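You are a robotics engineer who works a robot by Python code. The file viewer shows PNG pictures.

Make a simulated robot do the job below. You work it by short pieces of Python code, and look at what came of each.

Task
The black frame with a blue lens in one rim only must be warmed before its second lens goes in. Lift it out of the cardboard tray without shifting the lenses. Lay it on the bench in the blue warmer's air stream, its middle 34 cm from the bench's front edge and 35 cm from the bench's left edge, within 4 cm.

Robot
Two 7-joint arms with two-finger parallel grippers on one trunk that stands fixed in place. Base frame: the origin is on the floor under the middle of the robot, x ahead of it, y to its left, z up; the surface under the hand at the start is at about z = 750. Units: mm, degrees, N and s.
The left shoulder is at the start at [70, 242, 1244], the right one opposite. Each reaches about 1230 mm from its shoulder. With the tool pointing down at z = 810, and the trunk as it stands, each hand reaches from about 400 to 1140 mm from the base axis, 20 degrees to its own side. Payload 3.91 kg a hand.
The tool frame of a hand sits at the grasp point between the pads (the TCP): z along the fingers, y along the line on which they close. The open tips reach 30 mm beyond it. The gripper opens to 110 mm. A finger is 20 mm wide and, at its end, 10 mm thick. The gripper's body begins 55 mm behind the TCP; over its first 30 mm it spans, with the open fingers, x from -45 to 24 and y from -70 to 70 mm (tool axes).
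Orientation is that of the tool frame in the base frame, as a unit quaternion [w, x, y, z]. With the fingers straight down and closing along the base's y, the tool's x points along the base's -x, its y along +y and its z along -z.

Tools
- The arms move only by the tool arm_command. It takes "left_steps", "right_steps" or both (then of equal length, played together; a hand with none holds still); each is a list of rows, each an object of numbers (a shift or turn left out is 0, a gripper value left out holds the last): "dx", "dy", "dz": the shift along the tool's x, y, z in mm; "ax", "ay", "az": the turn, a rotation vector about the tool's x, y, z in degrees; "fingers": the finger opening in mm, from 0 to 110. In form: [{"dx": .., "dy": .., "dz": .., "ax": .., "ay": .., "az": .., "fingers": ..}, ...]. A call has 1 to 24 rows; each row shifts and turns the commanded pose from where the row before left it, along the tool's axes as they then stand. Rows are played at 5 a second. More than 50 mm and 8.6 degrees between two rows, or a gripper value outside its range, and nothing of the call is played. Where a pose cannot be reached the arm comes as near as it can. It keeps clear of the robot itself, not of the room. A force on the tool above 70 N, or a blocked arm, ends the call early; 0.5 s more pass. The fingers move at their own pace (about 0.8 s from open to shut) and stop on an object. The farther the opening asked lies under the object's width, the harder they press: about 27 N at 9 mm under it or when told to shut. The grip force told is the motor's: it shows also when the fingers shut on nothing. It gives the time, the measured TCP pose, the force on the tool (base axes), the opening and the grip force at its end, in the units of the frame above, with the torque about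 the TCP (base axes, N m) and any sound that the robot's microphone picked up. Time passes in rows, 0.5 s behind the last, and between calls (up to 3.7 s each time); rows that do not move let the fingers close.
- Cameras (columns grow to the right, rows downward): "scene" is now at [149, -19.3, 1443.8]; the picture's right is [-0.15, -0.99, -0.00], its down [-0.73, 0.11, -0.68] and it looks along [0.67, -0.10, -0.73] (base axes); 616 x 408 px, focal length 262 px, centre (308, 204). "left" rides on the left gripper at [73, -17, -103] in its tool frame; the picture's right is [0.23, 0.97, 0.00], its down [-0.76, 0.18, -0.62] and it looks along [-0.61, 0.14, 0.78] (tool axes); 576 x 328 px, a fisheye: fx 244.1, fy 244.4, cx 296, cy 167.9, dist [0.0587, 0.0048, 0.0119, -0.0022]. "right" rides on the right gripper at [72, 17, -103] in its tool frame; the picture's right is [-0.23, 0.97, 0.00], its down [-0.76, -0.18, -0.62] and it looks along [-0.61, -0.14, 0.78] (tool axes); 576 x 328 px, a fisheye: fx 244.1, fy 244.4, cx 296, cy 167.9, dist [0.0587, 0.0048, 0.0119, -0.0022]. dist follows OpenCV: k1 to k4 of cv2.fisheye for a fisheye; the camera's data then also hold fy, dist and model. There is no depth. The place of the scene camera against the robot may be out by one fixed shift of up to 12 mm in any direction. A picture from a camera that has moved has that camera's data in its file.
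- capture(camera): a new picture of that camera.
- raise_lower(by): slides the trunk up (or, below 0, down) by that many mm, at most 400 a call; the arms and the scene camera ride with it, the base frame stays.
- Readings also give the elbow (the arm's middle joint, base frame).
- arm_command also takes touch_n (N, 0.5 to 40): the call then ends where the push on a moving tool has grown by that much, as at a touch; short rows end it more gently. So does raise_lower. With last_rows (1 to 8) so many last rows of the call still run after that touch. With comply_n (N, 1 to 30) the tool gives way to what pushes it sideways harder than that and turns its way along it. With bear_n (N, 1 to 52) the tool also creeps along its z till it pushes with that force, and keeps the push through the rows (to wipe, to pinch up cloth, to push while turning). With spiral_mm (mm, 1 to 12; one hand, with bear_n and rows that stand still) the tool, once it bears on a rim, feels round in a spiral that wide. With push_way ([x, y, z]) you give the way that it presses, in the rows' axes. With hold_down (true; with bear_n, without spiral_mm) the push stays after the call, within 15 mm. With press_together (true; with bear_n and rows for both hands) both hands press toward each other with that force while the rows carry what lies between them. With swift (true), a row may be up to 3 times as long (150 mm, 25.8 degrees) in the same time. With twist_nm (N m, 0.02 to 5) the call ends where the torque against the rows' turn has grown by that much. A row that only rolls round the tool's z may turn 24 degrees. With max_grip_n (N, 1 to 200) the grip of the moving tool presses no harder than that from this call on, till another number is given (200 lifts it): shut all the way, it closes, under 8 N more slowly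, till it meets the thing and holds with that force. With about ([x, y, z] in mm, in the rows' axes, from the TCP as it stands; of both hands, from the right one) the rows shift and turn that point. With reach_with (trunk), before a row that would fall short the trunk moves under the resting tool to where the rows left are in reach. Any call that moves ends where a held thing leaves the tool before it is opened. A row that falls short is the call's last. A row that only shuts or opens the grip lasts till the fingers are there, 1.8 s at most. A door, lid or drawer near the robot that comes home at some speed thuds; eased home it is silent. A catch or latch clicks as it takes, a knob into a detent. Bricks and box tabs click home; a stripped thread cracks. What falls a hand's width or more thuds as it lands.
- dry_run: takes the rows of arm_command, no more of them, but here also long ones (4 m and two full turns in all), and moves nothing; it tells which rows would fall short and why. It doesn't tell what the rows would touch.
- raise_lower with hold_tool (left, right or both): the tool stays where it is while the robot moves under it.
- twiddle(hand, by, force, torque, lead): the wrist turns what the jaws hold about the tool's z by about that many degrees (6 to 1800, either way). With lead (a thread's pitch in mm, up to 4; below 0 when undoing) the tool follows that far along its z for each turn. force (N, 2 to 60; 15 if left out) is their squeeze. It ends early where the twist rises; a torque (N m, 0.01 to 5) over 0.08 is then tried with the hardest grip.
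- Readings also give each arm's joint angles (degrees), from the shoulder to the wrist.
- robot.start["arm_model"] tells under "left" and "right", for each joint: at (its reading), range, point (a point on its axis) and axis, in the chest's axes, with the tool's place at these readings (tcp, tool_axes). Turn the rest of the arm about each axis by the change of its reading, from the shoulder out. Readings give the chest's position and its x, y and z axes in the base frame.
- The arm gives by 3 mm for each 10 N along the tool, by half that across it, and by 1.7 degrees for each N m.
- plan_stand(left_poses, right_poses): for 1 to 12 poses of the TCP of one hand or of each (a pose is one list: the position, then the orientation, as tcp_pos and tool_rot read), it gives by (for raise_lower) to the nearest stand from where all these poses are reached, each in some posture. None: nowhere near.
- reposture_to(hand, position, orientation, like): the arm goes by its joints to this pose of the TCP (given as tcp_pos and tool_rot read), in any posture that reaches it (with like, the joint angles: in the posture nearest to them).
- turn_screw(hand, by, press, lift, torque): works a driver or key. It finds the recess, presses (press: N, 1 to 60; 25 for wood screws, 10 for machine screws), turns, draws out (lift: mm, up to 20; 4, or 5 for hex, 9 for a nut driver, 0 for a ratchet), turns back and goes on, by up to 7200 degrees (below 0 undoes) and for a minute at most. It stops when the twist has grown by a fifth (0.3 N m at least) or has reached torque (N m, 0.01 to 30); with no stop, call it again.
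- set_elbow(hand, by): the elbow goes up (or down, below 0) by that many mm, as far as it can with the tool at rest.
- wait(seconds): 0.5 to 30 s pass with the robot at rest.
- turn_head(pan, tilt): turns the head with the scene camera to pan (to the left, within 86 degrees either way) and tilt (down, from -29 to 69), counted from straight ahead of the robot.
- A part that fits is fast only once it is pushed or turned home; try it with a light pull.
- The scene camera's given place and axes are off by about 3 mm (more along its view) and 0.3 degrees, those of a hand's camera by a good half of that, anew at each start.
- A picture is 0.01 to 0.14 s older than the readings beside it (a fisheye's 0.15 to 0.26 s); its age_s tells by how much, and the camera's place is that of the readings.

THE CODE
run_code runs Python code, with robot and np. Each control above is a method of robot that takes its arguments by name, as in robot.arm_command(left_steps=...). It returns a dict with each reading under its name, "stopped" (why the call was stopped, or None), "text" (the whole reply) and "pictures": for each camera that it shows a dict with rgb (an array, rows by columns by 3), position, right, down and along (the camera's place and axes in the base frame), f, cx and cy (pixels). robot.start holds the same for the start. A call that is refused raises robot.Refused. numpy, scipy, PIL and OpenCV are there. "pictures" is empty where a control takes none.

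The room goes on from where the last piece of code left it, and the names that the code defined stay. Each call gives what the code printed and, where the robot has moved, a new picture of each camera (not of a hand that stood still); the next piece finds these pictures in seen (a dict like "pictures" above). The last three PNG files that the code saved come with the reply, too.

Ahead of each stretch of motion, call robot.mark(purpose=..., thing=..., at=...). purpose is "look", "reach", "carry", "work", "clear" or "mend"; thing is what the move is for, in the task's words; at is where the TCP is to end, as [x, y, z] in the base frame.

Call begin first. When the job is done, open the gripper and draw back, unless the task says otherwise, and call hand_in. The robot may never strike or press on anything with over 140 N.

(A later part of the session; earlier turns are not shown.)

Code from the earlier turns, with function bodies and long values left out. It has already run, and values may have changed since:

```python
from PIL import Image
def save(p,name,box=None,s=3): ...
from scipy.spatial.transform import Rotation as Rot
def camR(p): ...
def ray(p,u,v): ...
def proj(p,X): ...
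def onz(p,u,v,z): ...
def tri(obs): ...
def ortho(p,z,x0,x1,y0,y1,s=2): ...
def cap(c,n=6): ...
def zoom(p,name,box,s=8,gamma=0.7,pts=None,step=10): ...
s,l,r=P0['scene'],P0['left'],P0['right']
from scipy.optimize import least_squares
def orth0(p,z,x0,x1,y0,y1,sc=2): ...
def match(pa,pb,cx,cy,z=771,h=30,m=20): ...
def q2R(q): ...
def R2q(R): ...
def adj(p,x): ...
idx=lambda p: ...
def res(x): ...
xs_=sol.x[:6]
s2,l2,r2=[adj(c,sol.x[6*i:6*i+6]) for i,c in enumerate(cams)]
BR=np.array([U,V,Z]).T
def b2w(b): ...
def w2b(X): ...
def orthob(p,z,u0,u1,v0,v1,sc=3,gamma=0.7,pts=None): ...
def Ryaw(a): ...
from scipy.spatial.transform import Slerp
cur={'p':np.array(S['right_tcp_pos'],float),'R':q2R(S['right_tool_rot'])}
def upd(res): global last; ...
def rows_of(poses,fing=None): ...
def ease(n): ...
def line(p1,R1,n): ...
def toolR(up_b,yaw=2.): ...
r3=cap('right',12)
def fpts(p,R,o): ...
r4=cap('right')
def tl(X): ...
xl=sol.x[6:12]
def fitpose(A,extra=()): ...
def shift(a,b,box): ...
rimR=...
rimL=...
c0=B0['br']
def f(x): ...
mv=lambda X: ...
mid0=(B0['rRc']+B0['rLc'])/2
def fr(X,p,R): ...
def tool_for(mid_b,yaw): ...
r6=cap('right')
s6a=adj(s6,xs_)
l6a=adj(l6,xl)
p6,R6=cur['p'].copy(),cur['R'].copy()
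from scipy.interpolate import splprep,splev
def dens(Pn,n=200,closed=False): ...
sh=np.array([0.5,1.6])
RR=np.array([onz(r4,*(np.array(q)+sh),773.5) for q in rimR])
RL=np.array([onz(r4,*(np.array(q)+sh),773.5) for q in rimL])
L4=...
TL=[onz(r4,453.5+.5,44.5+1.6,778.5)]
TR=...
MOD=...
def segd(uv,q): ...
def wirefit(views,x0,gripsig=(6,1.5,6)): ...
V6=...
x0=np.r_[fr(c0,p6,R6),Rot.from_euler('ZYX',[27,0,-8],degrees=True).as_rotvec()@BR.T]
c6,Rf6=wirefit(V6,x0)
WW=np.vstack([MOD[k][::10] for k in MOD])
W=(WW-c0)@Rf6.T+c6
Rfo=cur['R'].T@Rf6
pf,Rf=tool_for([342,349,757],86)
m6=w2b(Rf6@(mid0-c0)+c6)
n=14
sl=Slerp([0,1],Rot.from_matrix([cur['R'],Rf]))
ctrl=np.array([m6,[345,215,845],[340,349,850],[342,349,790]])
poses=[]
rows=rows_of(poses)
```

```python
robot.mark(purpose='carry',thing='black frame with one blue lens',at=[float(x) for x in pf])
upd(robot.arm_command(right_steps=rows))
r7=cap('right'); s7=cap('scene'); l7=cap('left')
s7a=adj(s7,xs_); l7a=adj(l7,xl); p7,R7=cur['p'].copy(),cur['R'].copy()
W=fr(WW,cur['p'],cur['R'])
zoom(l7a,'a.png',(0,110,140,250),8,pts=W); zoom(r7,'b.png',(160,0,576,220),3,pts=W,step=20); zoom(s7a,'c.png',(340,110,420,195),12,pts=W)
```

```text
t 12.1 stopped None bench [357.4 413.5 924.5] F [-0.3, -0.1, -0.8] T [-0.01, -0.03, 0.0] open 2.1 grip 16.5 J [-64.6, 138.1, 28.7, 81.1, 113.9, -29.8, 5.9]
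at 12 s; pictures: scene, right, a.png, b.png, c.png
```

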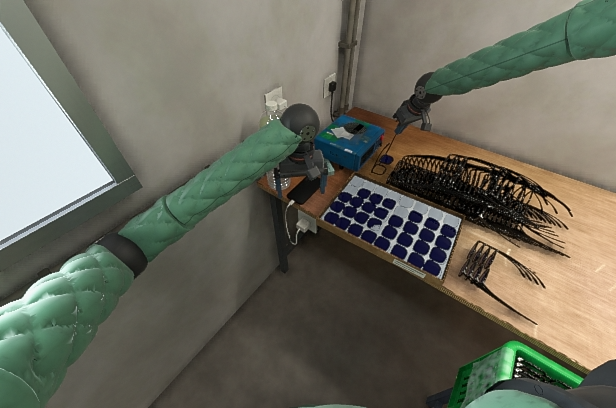

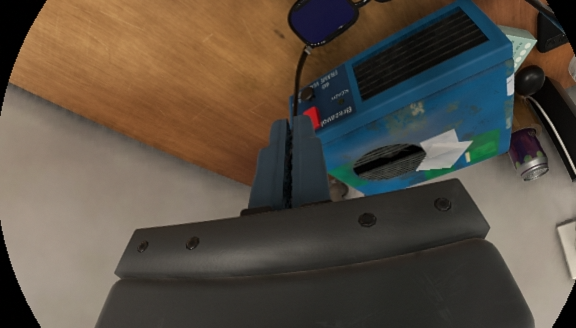

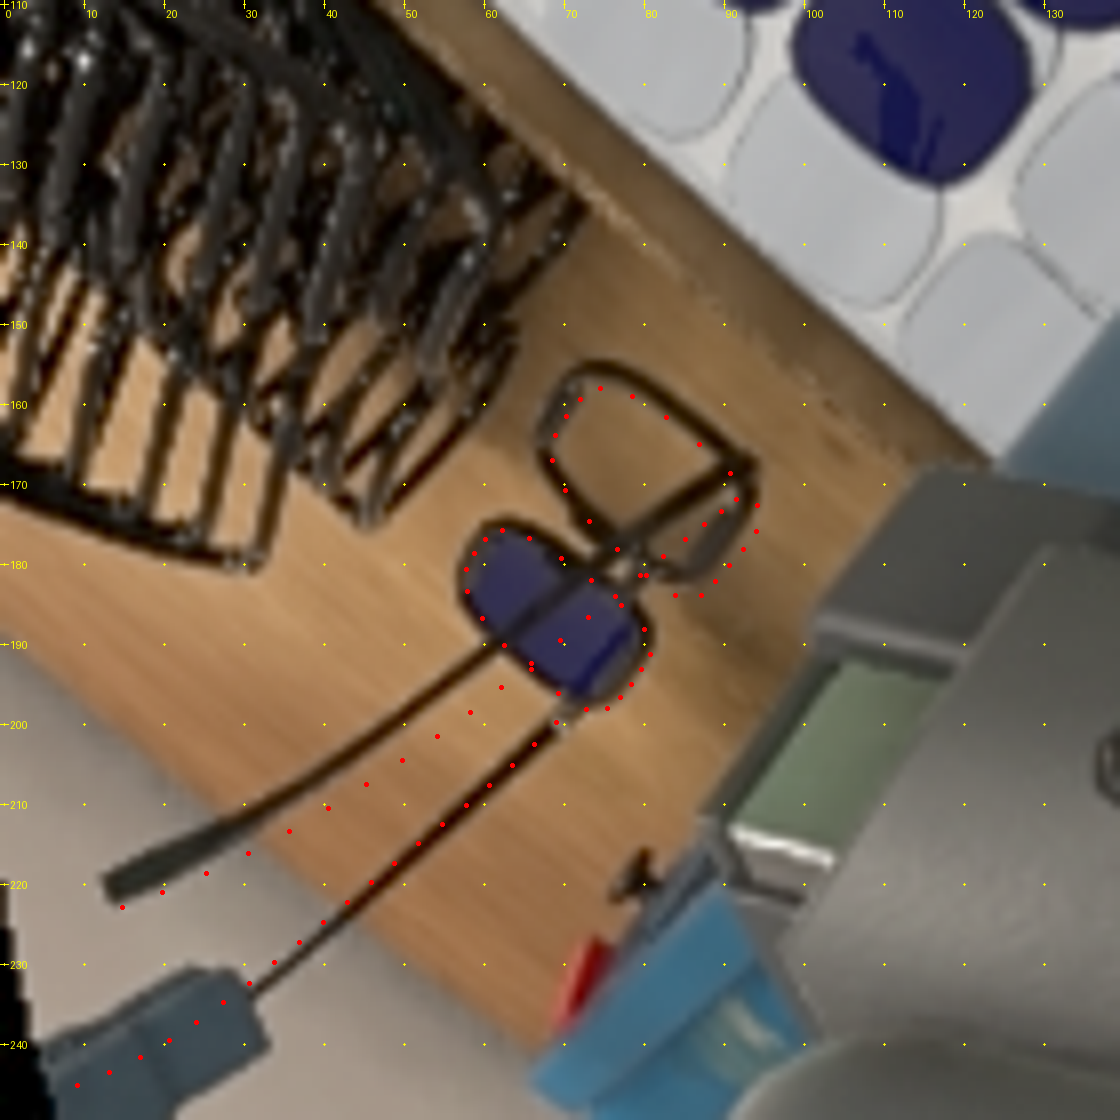

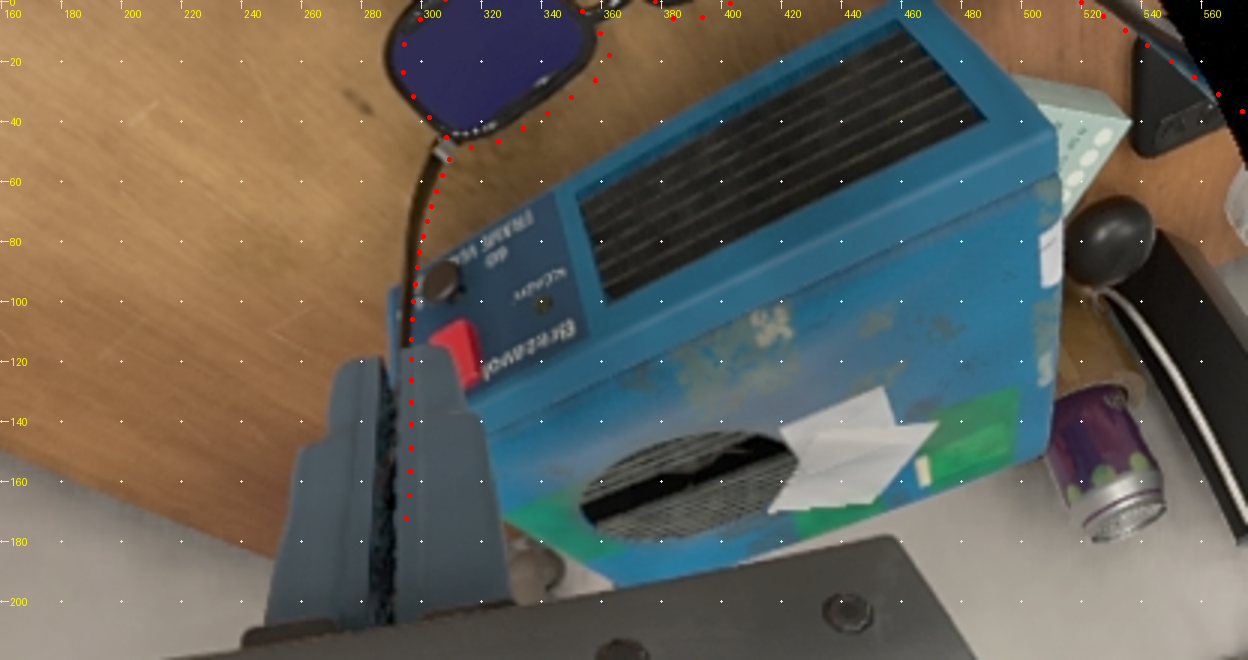

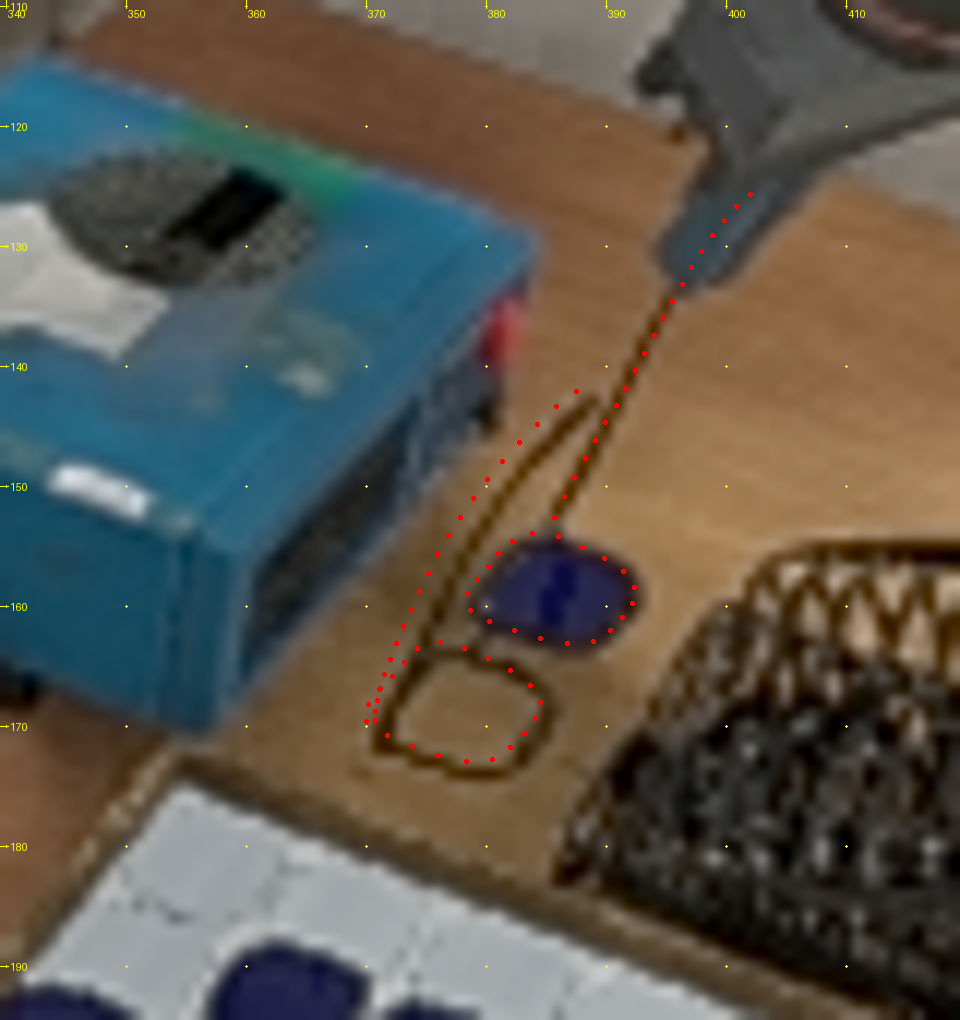

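```python
V7=[(l7a,.7,1,{'RL':[(75,155.3),(70,158),(67.3,165),(70,171),(76,177),(84,181.8),(90,178),(93,171),(88,163.5),(81,158.3)],'RR':[(62,175),(58,179),(58,185),(66,193.5),(73,197.3),(78,194),(80.3,188),(68,176.8)],'TR':[(65,203.5),(55,211.7),(45,220.3),(32,232.7)],'hR':[(69.5,199.8)],'TL':[(85,171),(70,183.5),(55,195.3),(40,206),(25,214.5)],'tL':[(13,220.5)]}),
(r7,1.,2,{'RR':[(297,3),(290.5,12),(289.3,21),(294,33),(314,45.5),(325,41.5),(340,31.5),(352,23),(356.5,13)],'hR':[(307.7,50)],'jR':[(355,6)],'TR':[(302,60),(298.5,72),(296.5,90),(295,112)],'TL':[(532,2),(545,11),(556,19.5)]}),
(s7a,.5,.7,{'RL':[(372,171),(376,173.5),(381,173.8),(385,169),(382,165.3),(377,163.8)],'RR':[(379,160),(382,155.5),(386,154.7),(392.5,159),(388,163.3)],'TL':[(374.5,163.5),(378,156),(382,149.3)],'tL':[(389,142.7)],'TR':[(386.5,151),(391,142),(395,134.5)]})]
x0=np.r_[fr(c0,p7,R7),Rot.from_matrix(R7@Rfo).as_rotvec()]
c7,Rf7=wirefit(V7,x0)
zoom(r7,'a.png',(250,0,380,80),8)
for o in ([(r7,279,33.5),(r4,388.5,151.7)],[(r7,279,33.5),(r6,384.5,122.7)],[(r7,279,33.5),(r3,376.5,131)],[(r7,279+1.5,33.5+2),(r6,384.5+1.3,122.7+2),(r4,389,153.3),(l2,74.5,185.5),(s6a,387.7,158.9)]):
    X,e=tri(o); print(w2b(X),e)
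for nm,o in {'grille near top':[(r7,488,39),(r6,455,80),(r4,473.5,126)],'grille near bottom':[(r7,458,6.5),(r6,443.5,58),(r4,458.5,92)],'grille far bottom':[(r7,351.5,64),(r6,428,118),(r4,436.5,153)]}.items():
    X,e=tri(o); print(nm,w2b(X),e)
```

```text
rms 0.58 shifts [-0.4  0.1 -1.  -1.3 -0.1 -0.1] sig deg [0.3 0.3 0.3]
bridge [332.9 352.2 786.9] mid [344.6 353.6 788. ] ZYX [88.5 -1.  -1. ] temple in tool [array([-2.3,  0.3, 33.7]), array([-3.6,  0.1, 17.8]), array([ -0.5,  -0.7, -13.1])]
[338.5 444.1 747.9] [array([-0.1, -0.1]), array([0.1, 0. ])]
[339.6 443.3 748.5] [array([-0.3, -0.9]), array([0.5, 0.3])]
[340.9 442.5 749.5] [array([-0.6, -1.6]), array([0.9, 0.5])]
[337.  442.7 752.2] [array([0.3, 0.1]), array([ 0.9, -0.4]), array([0.8, 0.1]), array([-0.3,  0.3]), array([0.7, 0.4])]
grille near top [281.7 276.7 837. ] [array([0.3, 0.1]), array([0.4, 0.7]), array([-0.6, -0.8])]
grille near bottom [282.  279.5 790. ] [array([0.9, 3.7]), array([-1.3, -1.2]), array([-1.4, -0.4])]
grille far bottom [277.9 396.4 783.4] [array([0.6, 0.7]), array([0.2, 0.8]), array([-0.7, -1.2])]
at 12 s; pictures: a.png
```

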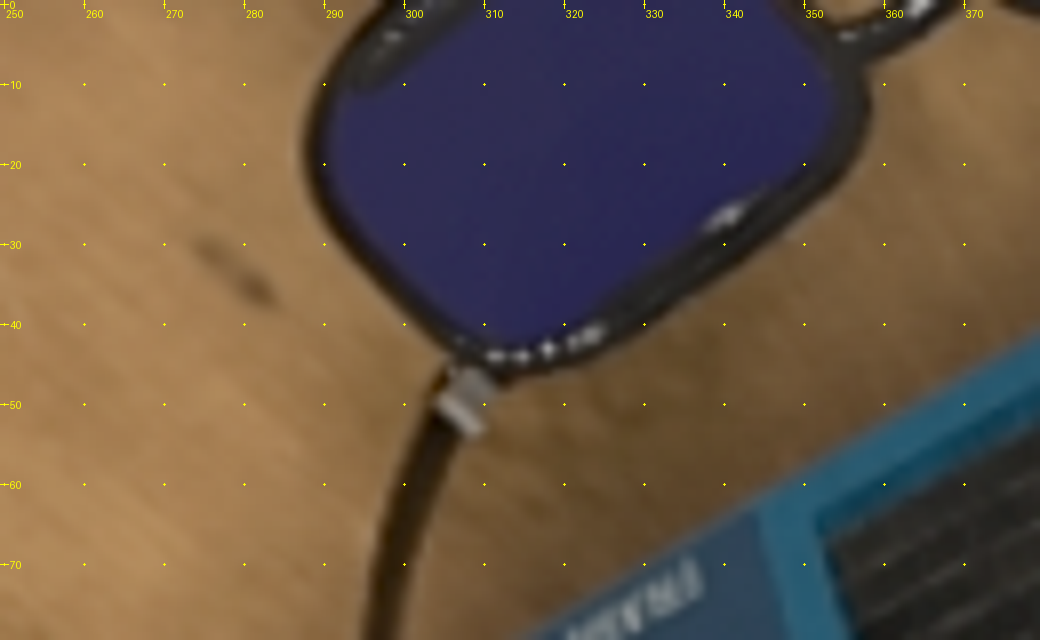

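```python
Rfo=cur['R'].T@Rf7; cfo=tl(c7)
pf,Rf=tool_for([339,348,751],88); print(w2b(pf),w2b(cur['p']))
steps=np.array([3,4.5,4.5,4.5,4.5,4,3,2,1.5,1.5,1,1,1,1]); cs=np.cumsum(steps)/steps.sum()
sl=Slerp([0,1],Rot.from_matrix([cur['R'],Rf]))
poses=[]
for t in cs:
    a=min(1,t/0.7); p=cur['p']+(pf-cur['p'])*[a,a,t]; poses.append((p,sl(a).as_matrix()))
robot.mark(purpose='carry',thing='black frame with one blue lens',at=[float(x) for x in pf])
upd(robot.arm_command(right_steps=rows_of(poses),touch_n=2))
r8=cap('right'); s8=cap('scene'); l8=cap('left')
s8a=adj(s8,xs_); l8a=adj(l8,xl); p8,R8=cur['p'].copy(),cur['R'].copy()
W=fr(WW,cur['p'],cur['R']); print(w2b(fr(mid0,p8,R8)))
zoom(l8a,'a.png',(0,110,140,250),8,pts=W); zoom(r8,'b.png',(260,0,576,130),4,pts=W); zoom(s8a,'c.png',(340,120,420,195),12,pts=W)
```

```text
[354.7 409.9 886.3] [357.4 413.5 924.5]
t 15.7 stopped None bench [353.3 408.9 887.9] F [0.3, 0.0, 0.9] T [0.0, 0.01, 0.01] open 2.1 grip 16.1 J [-64.7, 144.0, 19.4, 80.0, 130.7, -21.7, -3.5]
[337.4 346.2 753. ]
at 16 s; pictures: scene, right, a.png, b.png, c.png
```

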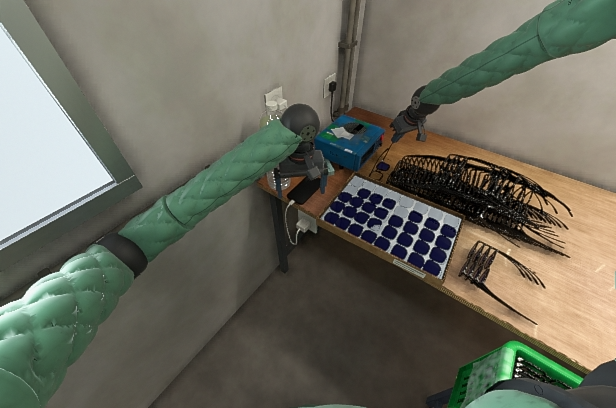

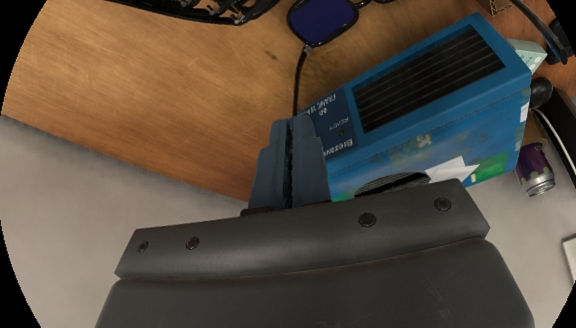

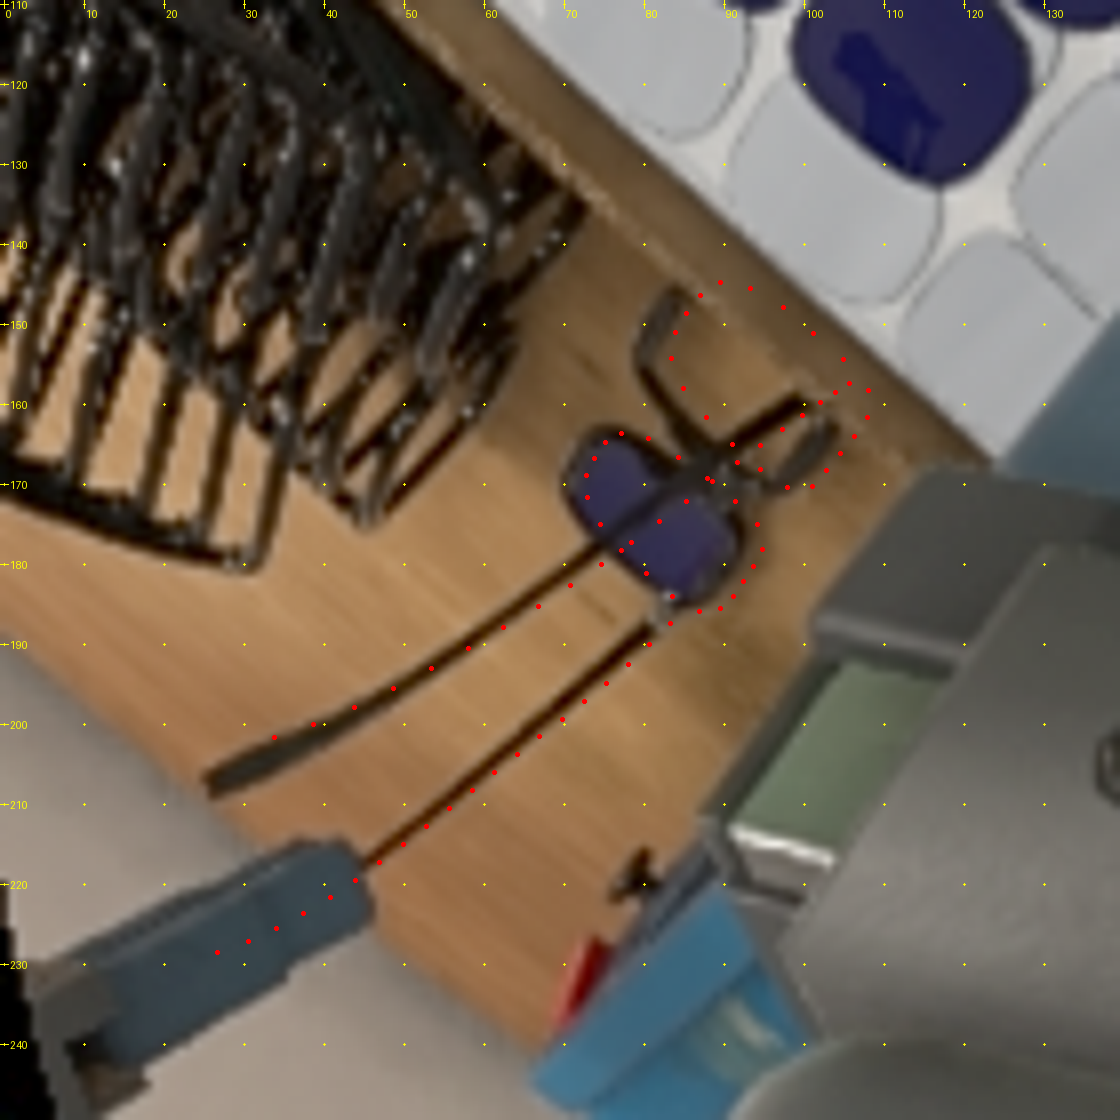

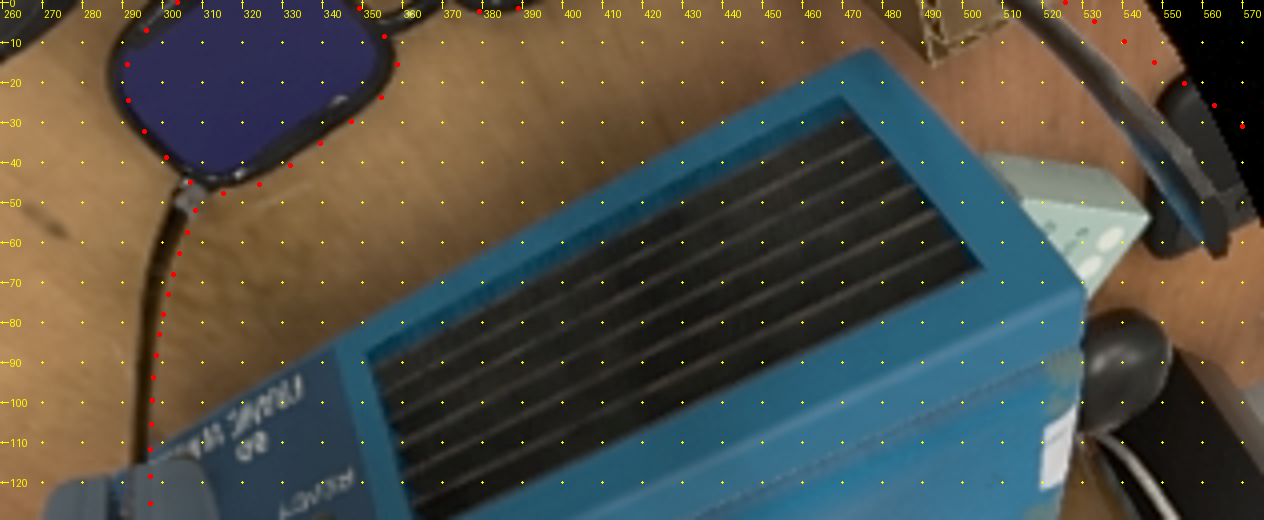

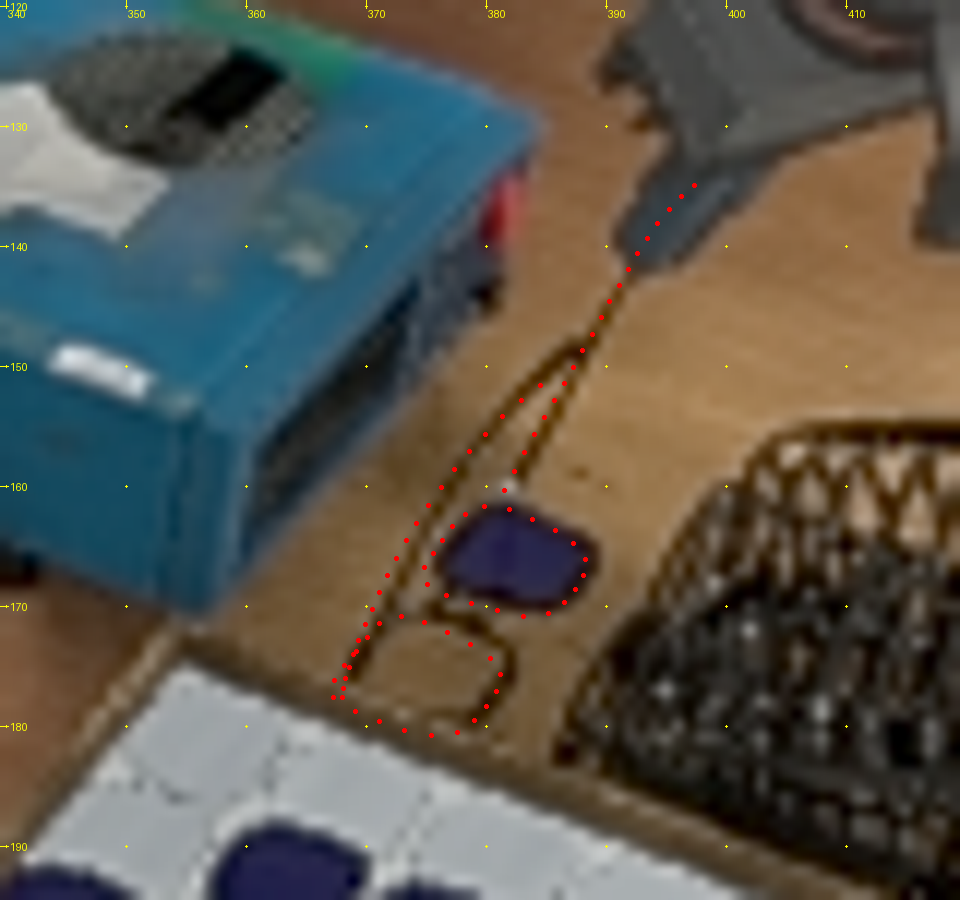

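```python
V8=[(l8a,.7,1,{'RL':[(83,147),(79.3,154),(82,160),(88,166),(96,170.5),(101,167.5),(103.5,163.5)],'RR':[(75,163),(70.5,168),(71,173),(78,180.5),(85,184.3),(90,181),(92,175.5)],'TR':[(78,190.5),(68,198.7),(58,207),(45,217.5)],'hR':[(82,187)],'TL':[(97,161.3),(82,172),(70,180.7),(55,191),(40,200.3)],'tL':[(25.5,207.7)]}),
(r8,1.,2,{'RR':[(296,2.5),(289,11),(287.7,20),(292.5,32),(313,45),(324,41),(339,32),(351,23.5),(356.5,13)],'hR':[(306.5,49)],'jR':[(355,6.5)],'TR':[(301,60),(297.7,72),(295.7,90),(295,112)],'TL':[(517,2),(530,14),(545,31),(555,45)],'tL':[(563.5,57)]}),
(s8a,.5,.7,{'RL':[(379.5,179),(382,175),(379,171.8),(375,170.5)],'RR':[(376,167),(378.5,163),(382,162),(389,166),(385,170)],'TL':[(370,174.5),(374,165),(378.5,157.3),(383,152)],'tL':[(387.5,148.3)],'TR':[(383,158.5),(386.5,152),(391,144)]})]
c8,Rf8=wirefit(V8,np.r_[fr(c0,p8,R8),Rot.from_matrix(R8@Rfo).as_rotvec()])
Wb=w2b((WW-c0)@Rf8.T+c8); print(Wb[:40].min(0),Wb[:40].max(0))
print('free tip in tool',tl(Rf8@(TL[-1]-c0)+c8))
pr=cur['p']-cur['R'][:,2]*70
print(w2b(pr))
```

```text
rms 0.98 shifts [-2.3 -0.6 -2.9 -1.8  0.7 -0.3] sig deg [0.3 0.3 0.2]
bridge [326.9 344.2 754.7] mid [338.5 345.9 755.6] ZYX [89.7  3.5 -1. ] temple in tool [array([-6.3, -3.2, 37.2]), array([-8.3, -4.1, 21.4]), array([-6.7, -6.4, -9.5])]
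[312.1 282.  751. ] [365.3 408.5 759.1]
free tip in tool [ 51.1 101.  -42.3]
[377.2 394.2 952. ]
at 16 s; pictures: none, as the robot has not moved
```

```python
pr=cur['p']-cur['R'][:,2]*150
rows=[{'fingers':14},{'fingers':28},{'fingers':42}]+rows_of(line(pr,cur['R'],9))
print(robot.dry_run(right_steps=rows)['text'])
robot.mark(purpose='clear',thing='black frame with one blue lens',at=[float(x) for x in pr])
upd(robot.arm_command(right_steps=rows))
r9=cap('right'); s9=cap('scene'); l9=cap('left')
s9a=adj(s9,xs_); l9a=adj(l9,xl)
zoom(l9a,'a.png',(0,0,260,250),4,step=20); zoom(r9,'b.png',(160,0,576,220),3,step=20); zoom(s9a,'c.png',(240,90,480,300),5,step=20)
```

```text
every row is in reach
t 19.2 stopped None bench [ 403.5  377.3 1024.2] F [-0.2, -0.7, 0.6] T [0.01, 0.03, 0.03] open 42.3 grip 0.1 J [-48.4, 137.3, 17.8, 91.9, 120.9, -30.2, 4.0]
at 19 s; pictures: scene, right, a.png, b.png, c.png
```

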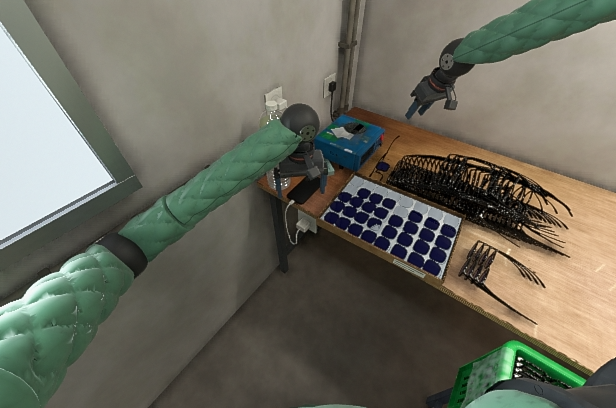

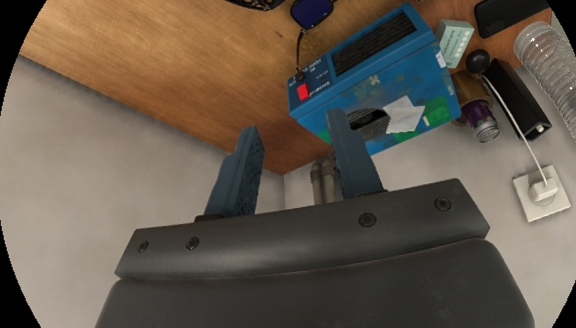

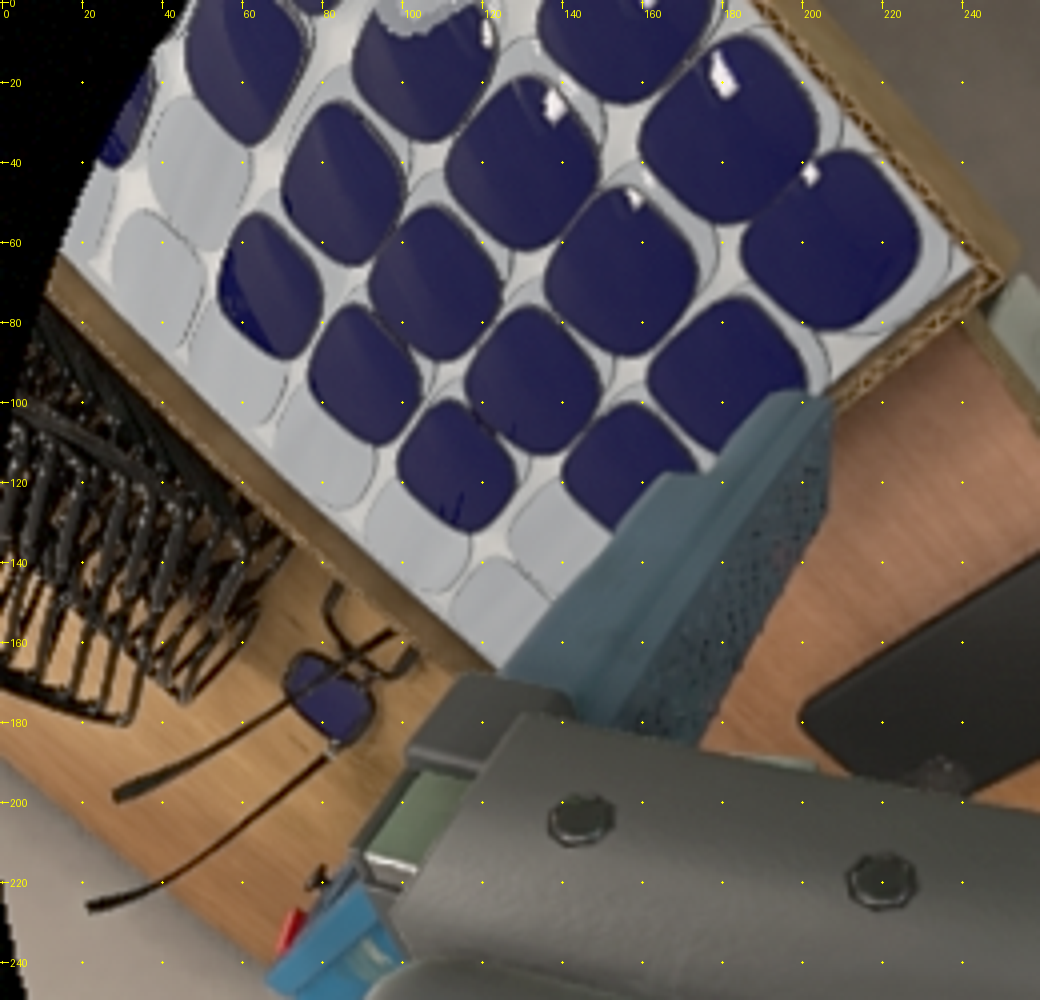

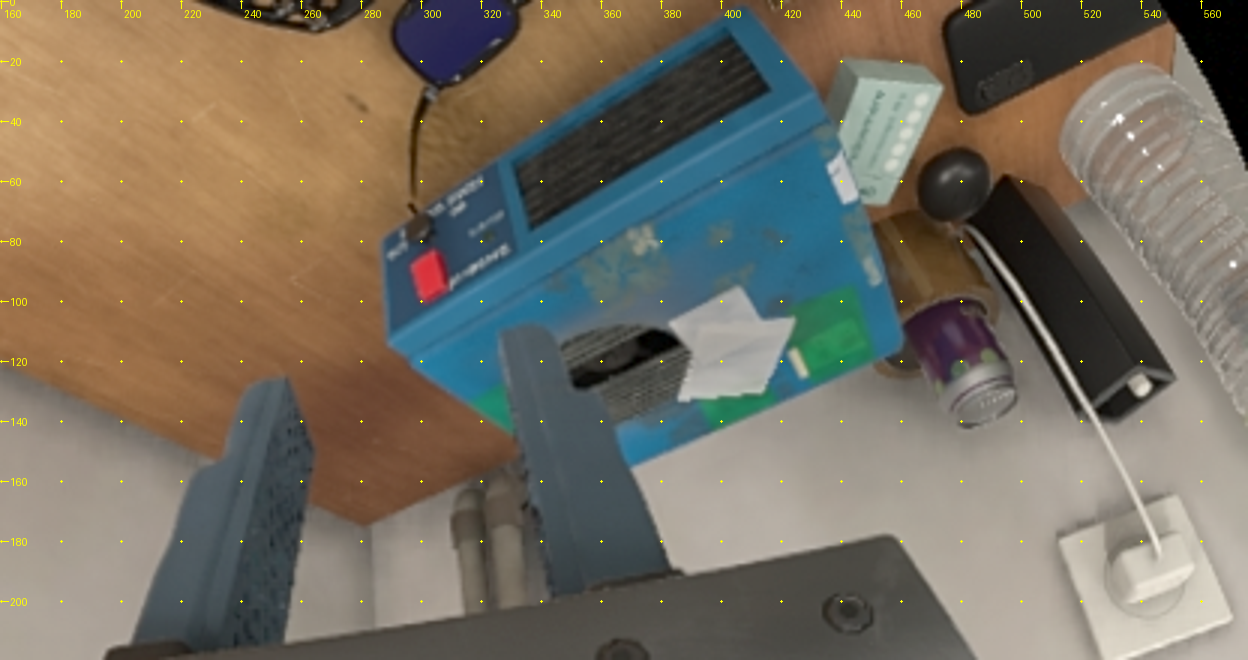

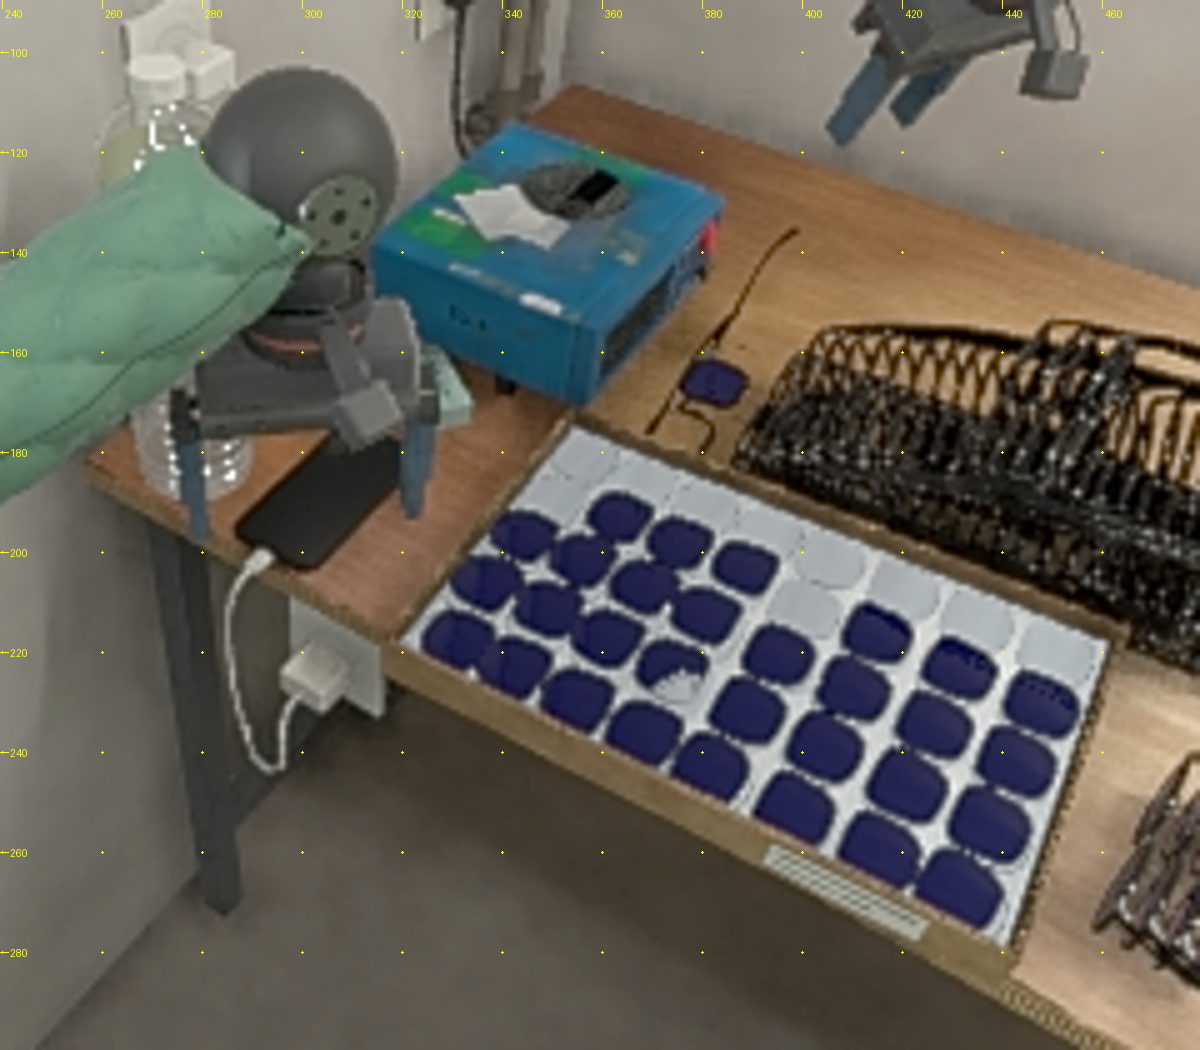

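```python
zb=751
print('left edge',[w2b(onz(r9,*q,zb)) for q in[(281.5,174),(320,157.5),(517,69)]],w2b(onz(s2,256.3,182,zb)),w2b(onz(s2,353.5,106.5,zb)))
print('front edge',w2b(onz(r9,551,15,zb)),w2b(onz(l2,239,80,zb)),w2b(onz(l2,340,213,zb)),w2b(onz(s2,605,378,zb)))
print('lens rim centre',w2b(onz(l9a,81.5,173.5,754)),w2b(onz(s9a,382.5,166,754)),w2b(onz(r9,312,7,754)))
print('empty rim centre',w2b(onz(l9a,93,156,754)),w2b(onz(s9a,375.5,176.5,754)))
X,e=tri([(l9a,83,186.5),(r9,303.5,30)]); print('hinge',w2b(X),e)
d=np.abs(l9['rgb'].astype(int)-l['rgb']).clip(0,127).astype(np.uint8)*2; save(d,'a.png',(0,0,260,250),3)
d=np.abs(s9['rgb'].astype(int)-s['rgb']).clip(0,127).astype(np.uint8)*2; save(d,'b.png',(240,90,580,330),3)
```

```text
left edge [array([ -4.2, 756.4, 751. ]), array([ -9. , 615.6, 751. ]), array([-13.,  84., 751.])] [-11.9   6.3 751. ] [-13.9 761.  751. ]
front edge [ 99.4   9.1 751. ] [284.1   5.8 751. ] [ -2.2   6.2 751. ] [1062.3    6.1  751. ]
lens rim centre [340.7 377.4 754. ] [338.2 383.6 754. ] [340.9 378.1 754. ]
empty rim centre [344.3 306.4 754. ] [344.7 307.6 754. ]
hinge [321.2 409.9 756.1] [array([0.1, 0.3]), array([-0.2, -0.5])]
at 19 s; pictures: a.png, b.png
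```

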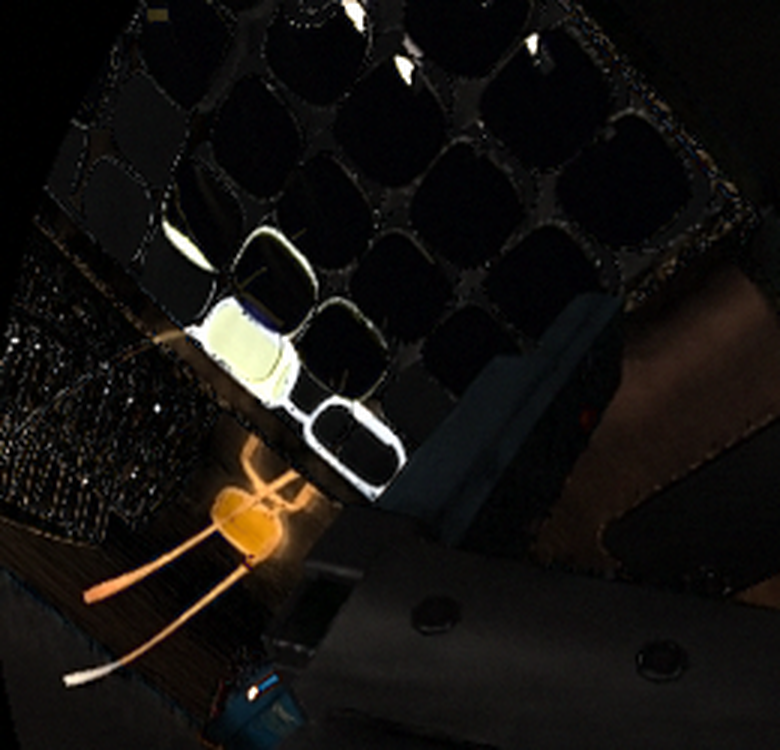

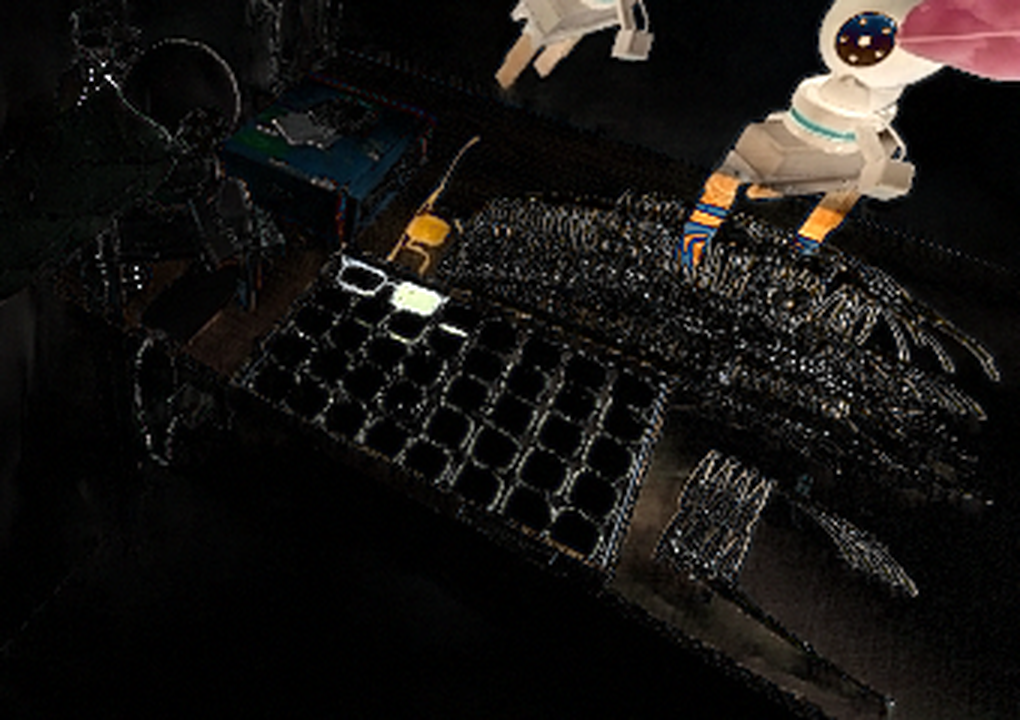

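```python
a=orthob(r3,769,270,560,170,280,4,gamma=1.3); b=orthob(r6,769,270,560,170,280,4,gamma=1.3)
Image.fromarray(np.vstack([a,b])).save('a.png')
a=orthob(l2,769,270,560,140,280,4,gamma=1.3); q=dict(l2); q['rgb']=l9['rgb']; b=orthob(q,769,270,560,140,280,4,gamma=1.3)
Image.fromarray(np.vstack([a,b])).save('b.png')
```

```text
at 19 s; pictures: a.png, b.png
```

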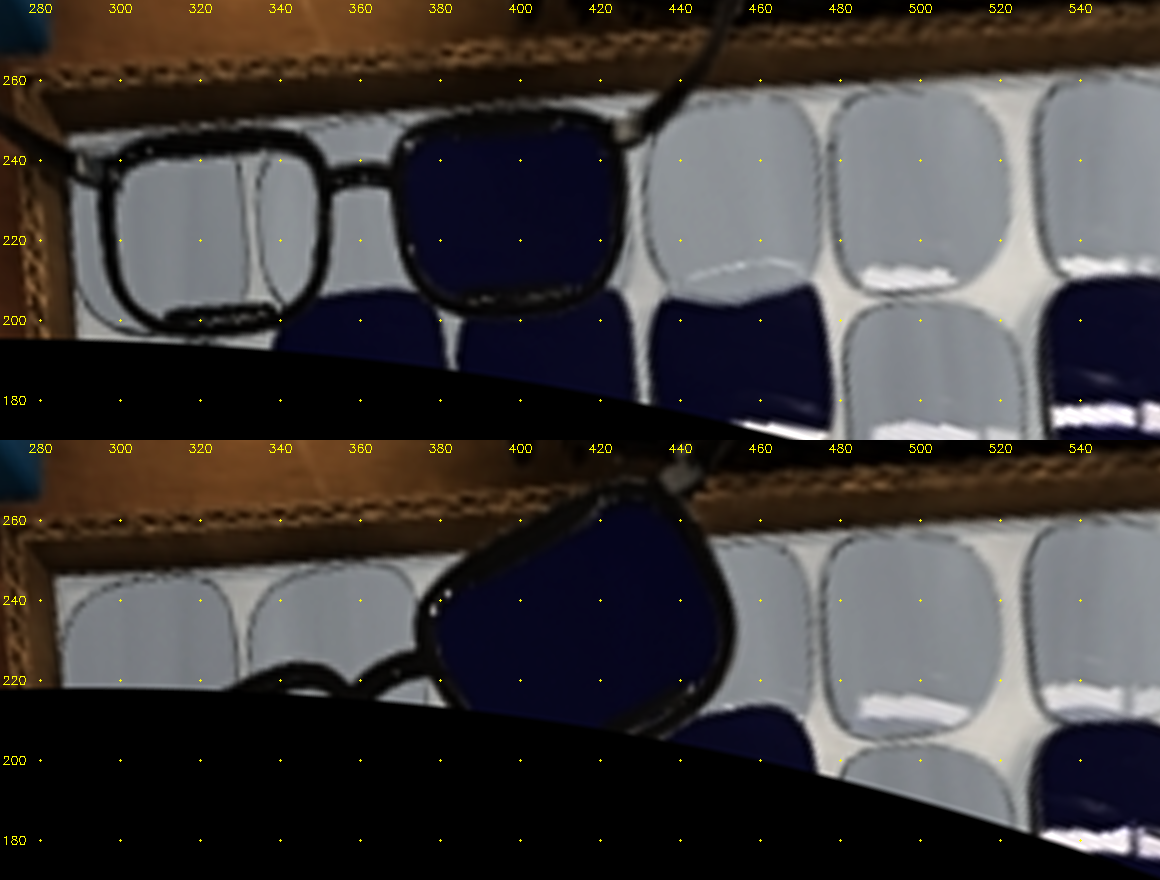

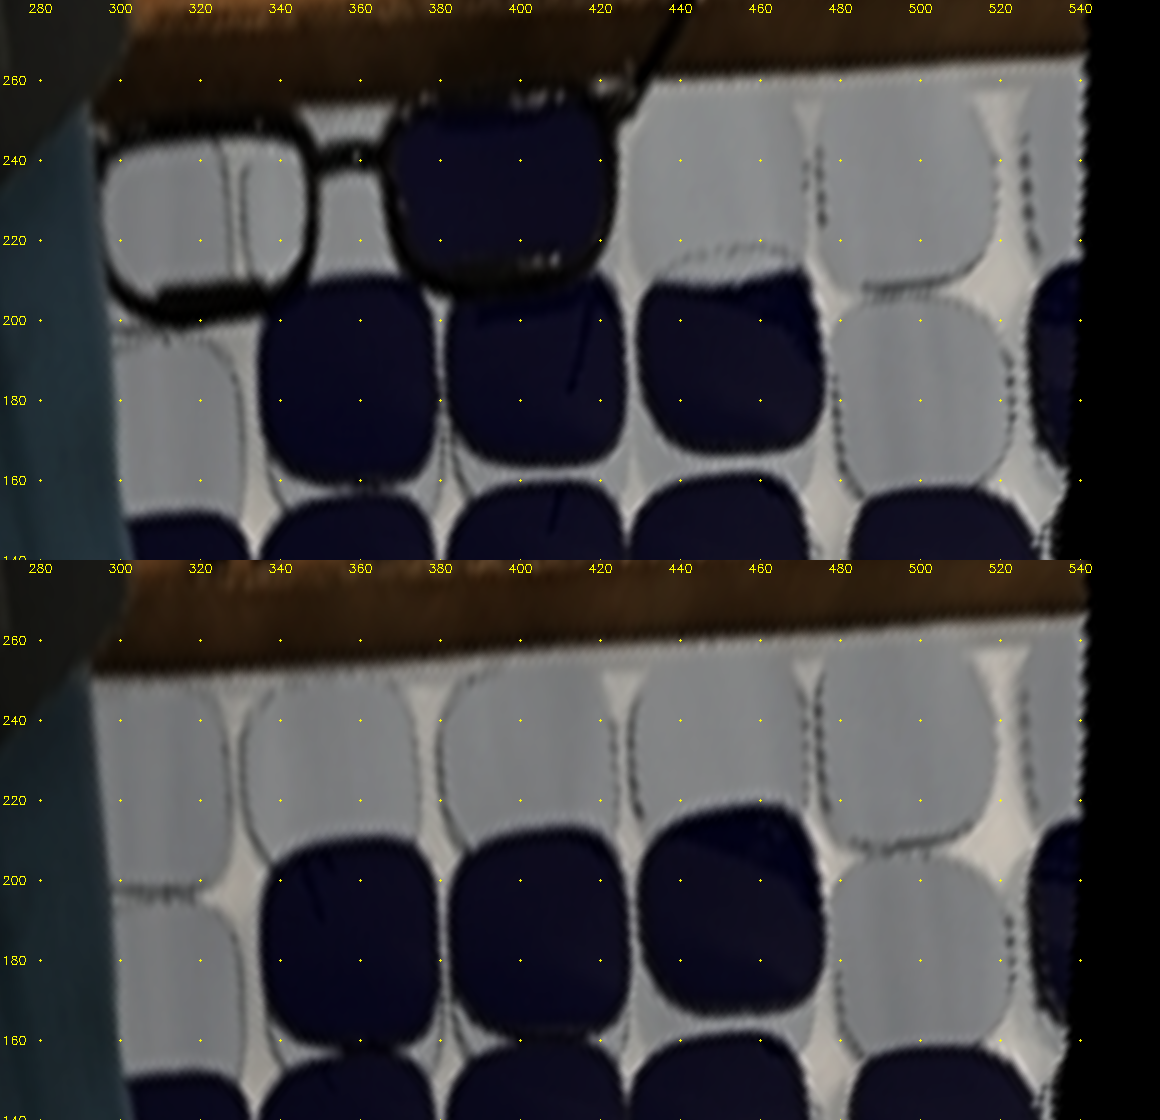

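Request:
hand_in()

```text
Handed in.
```

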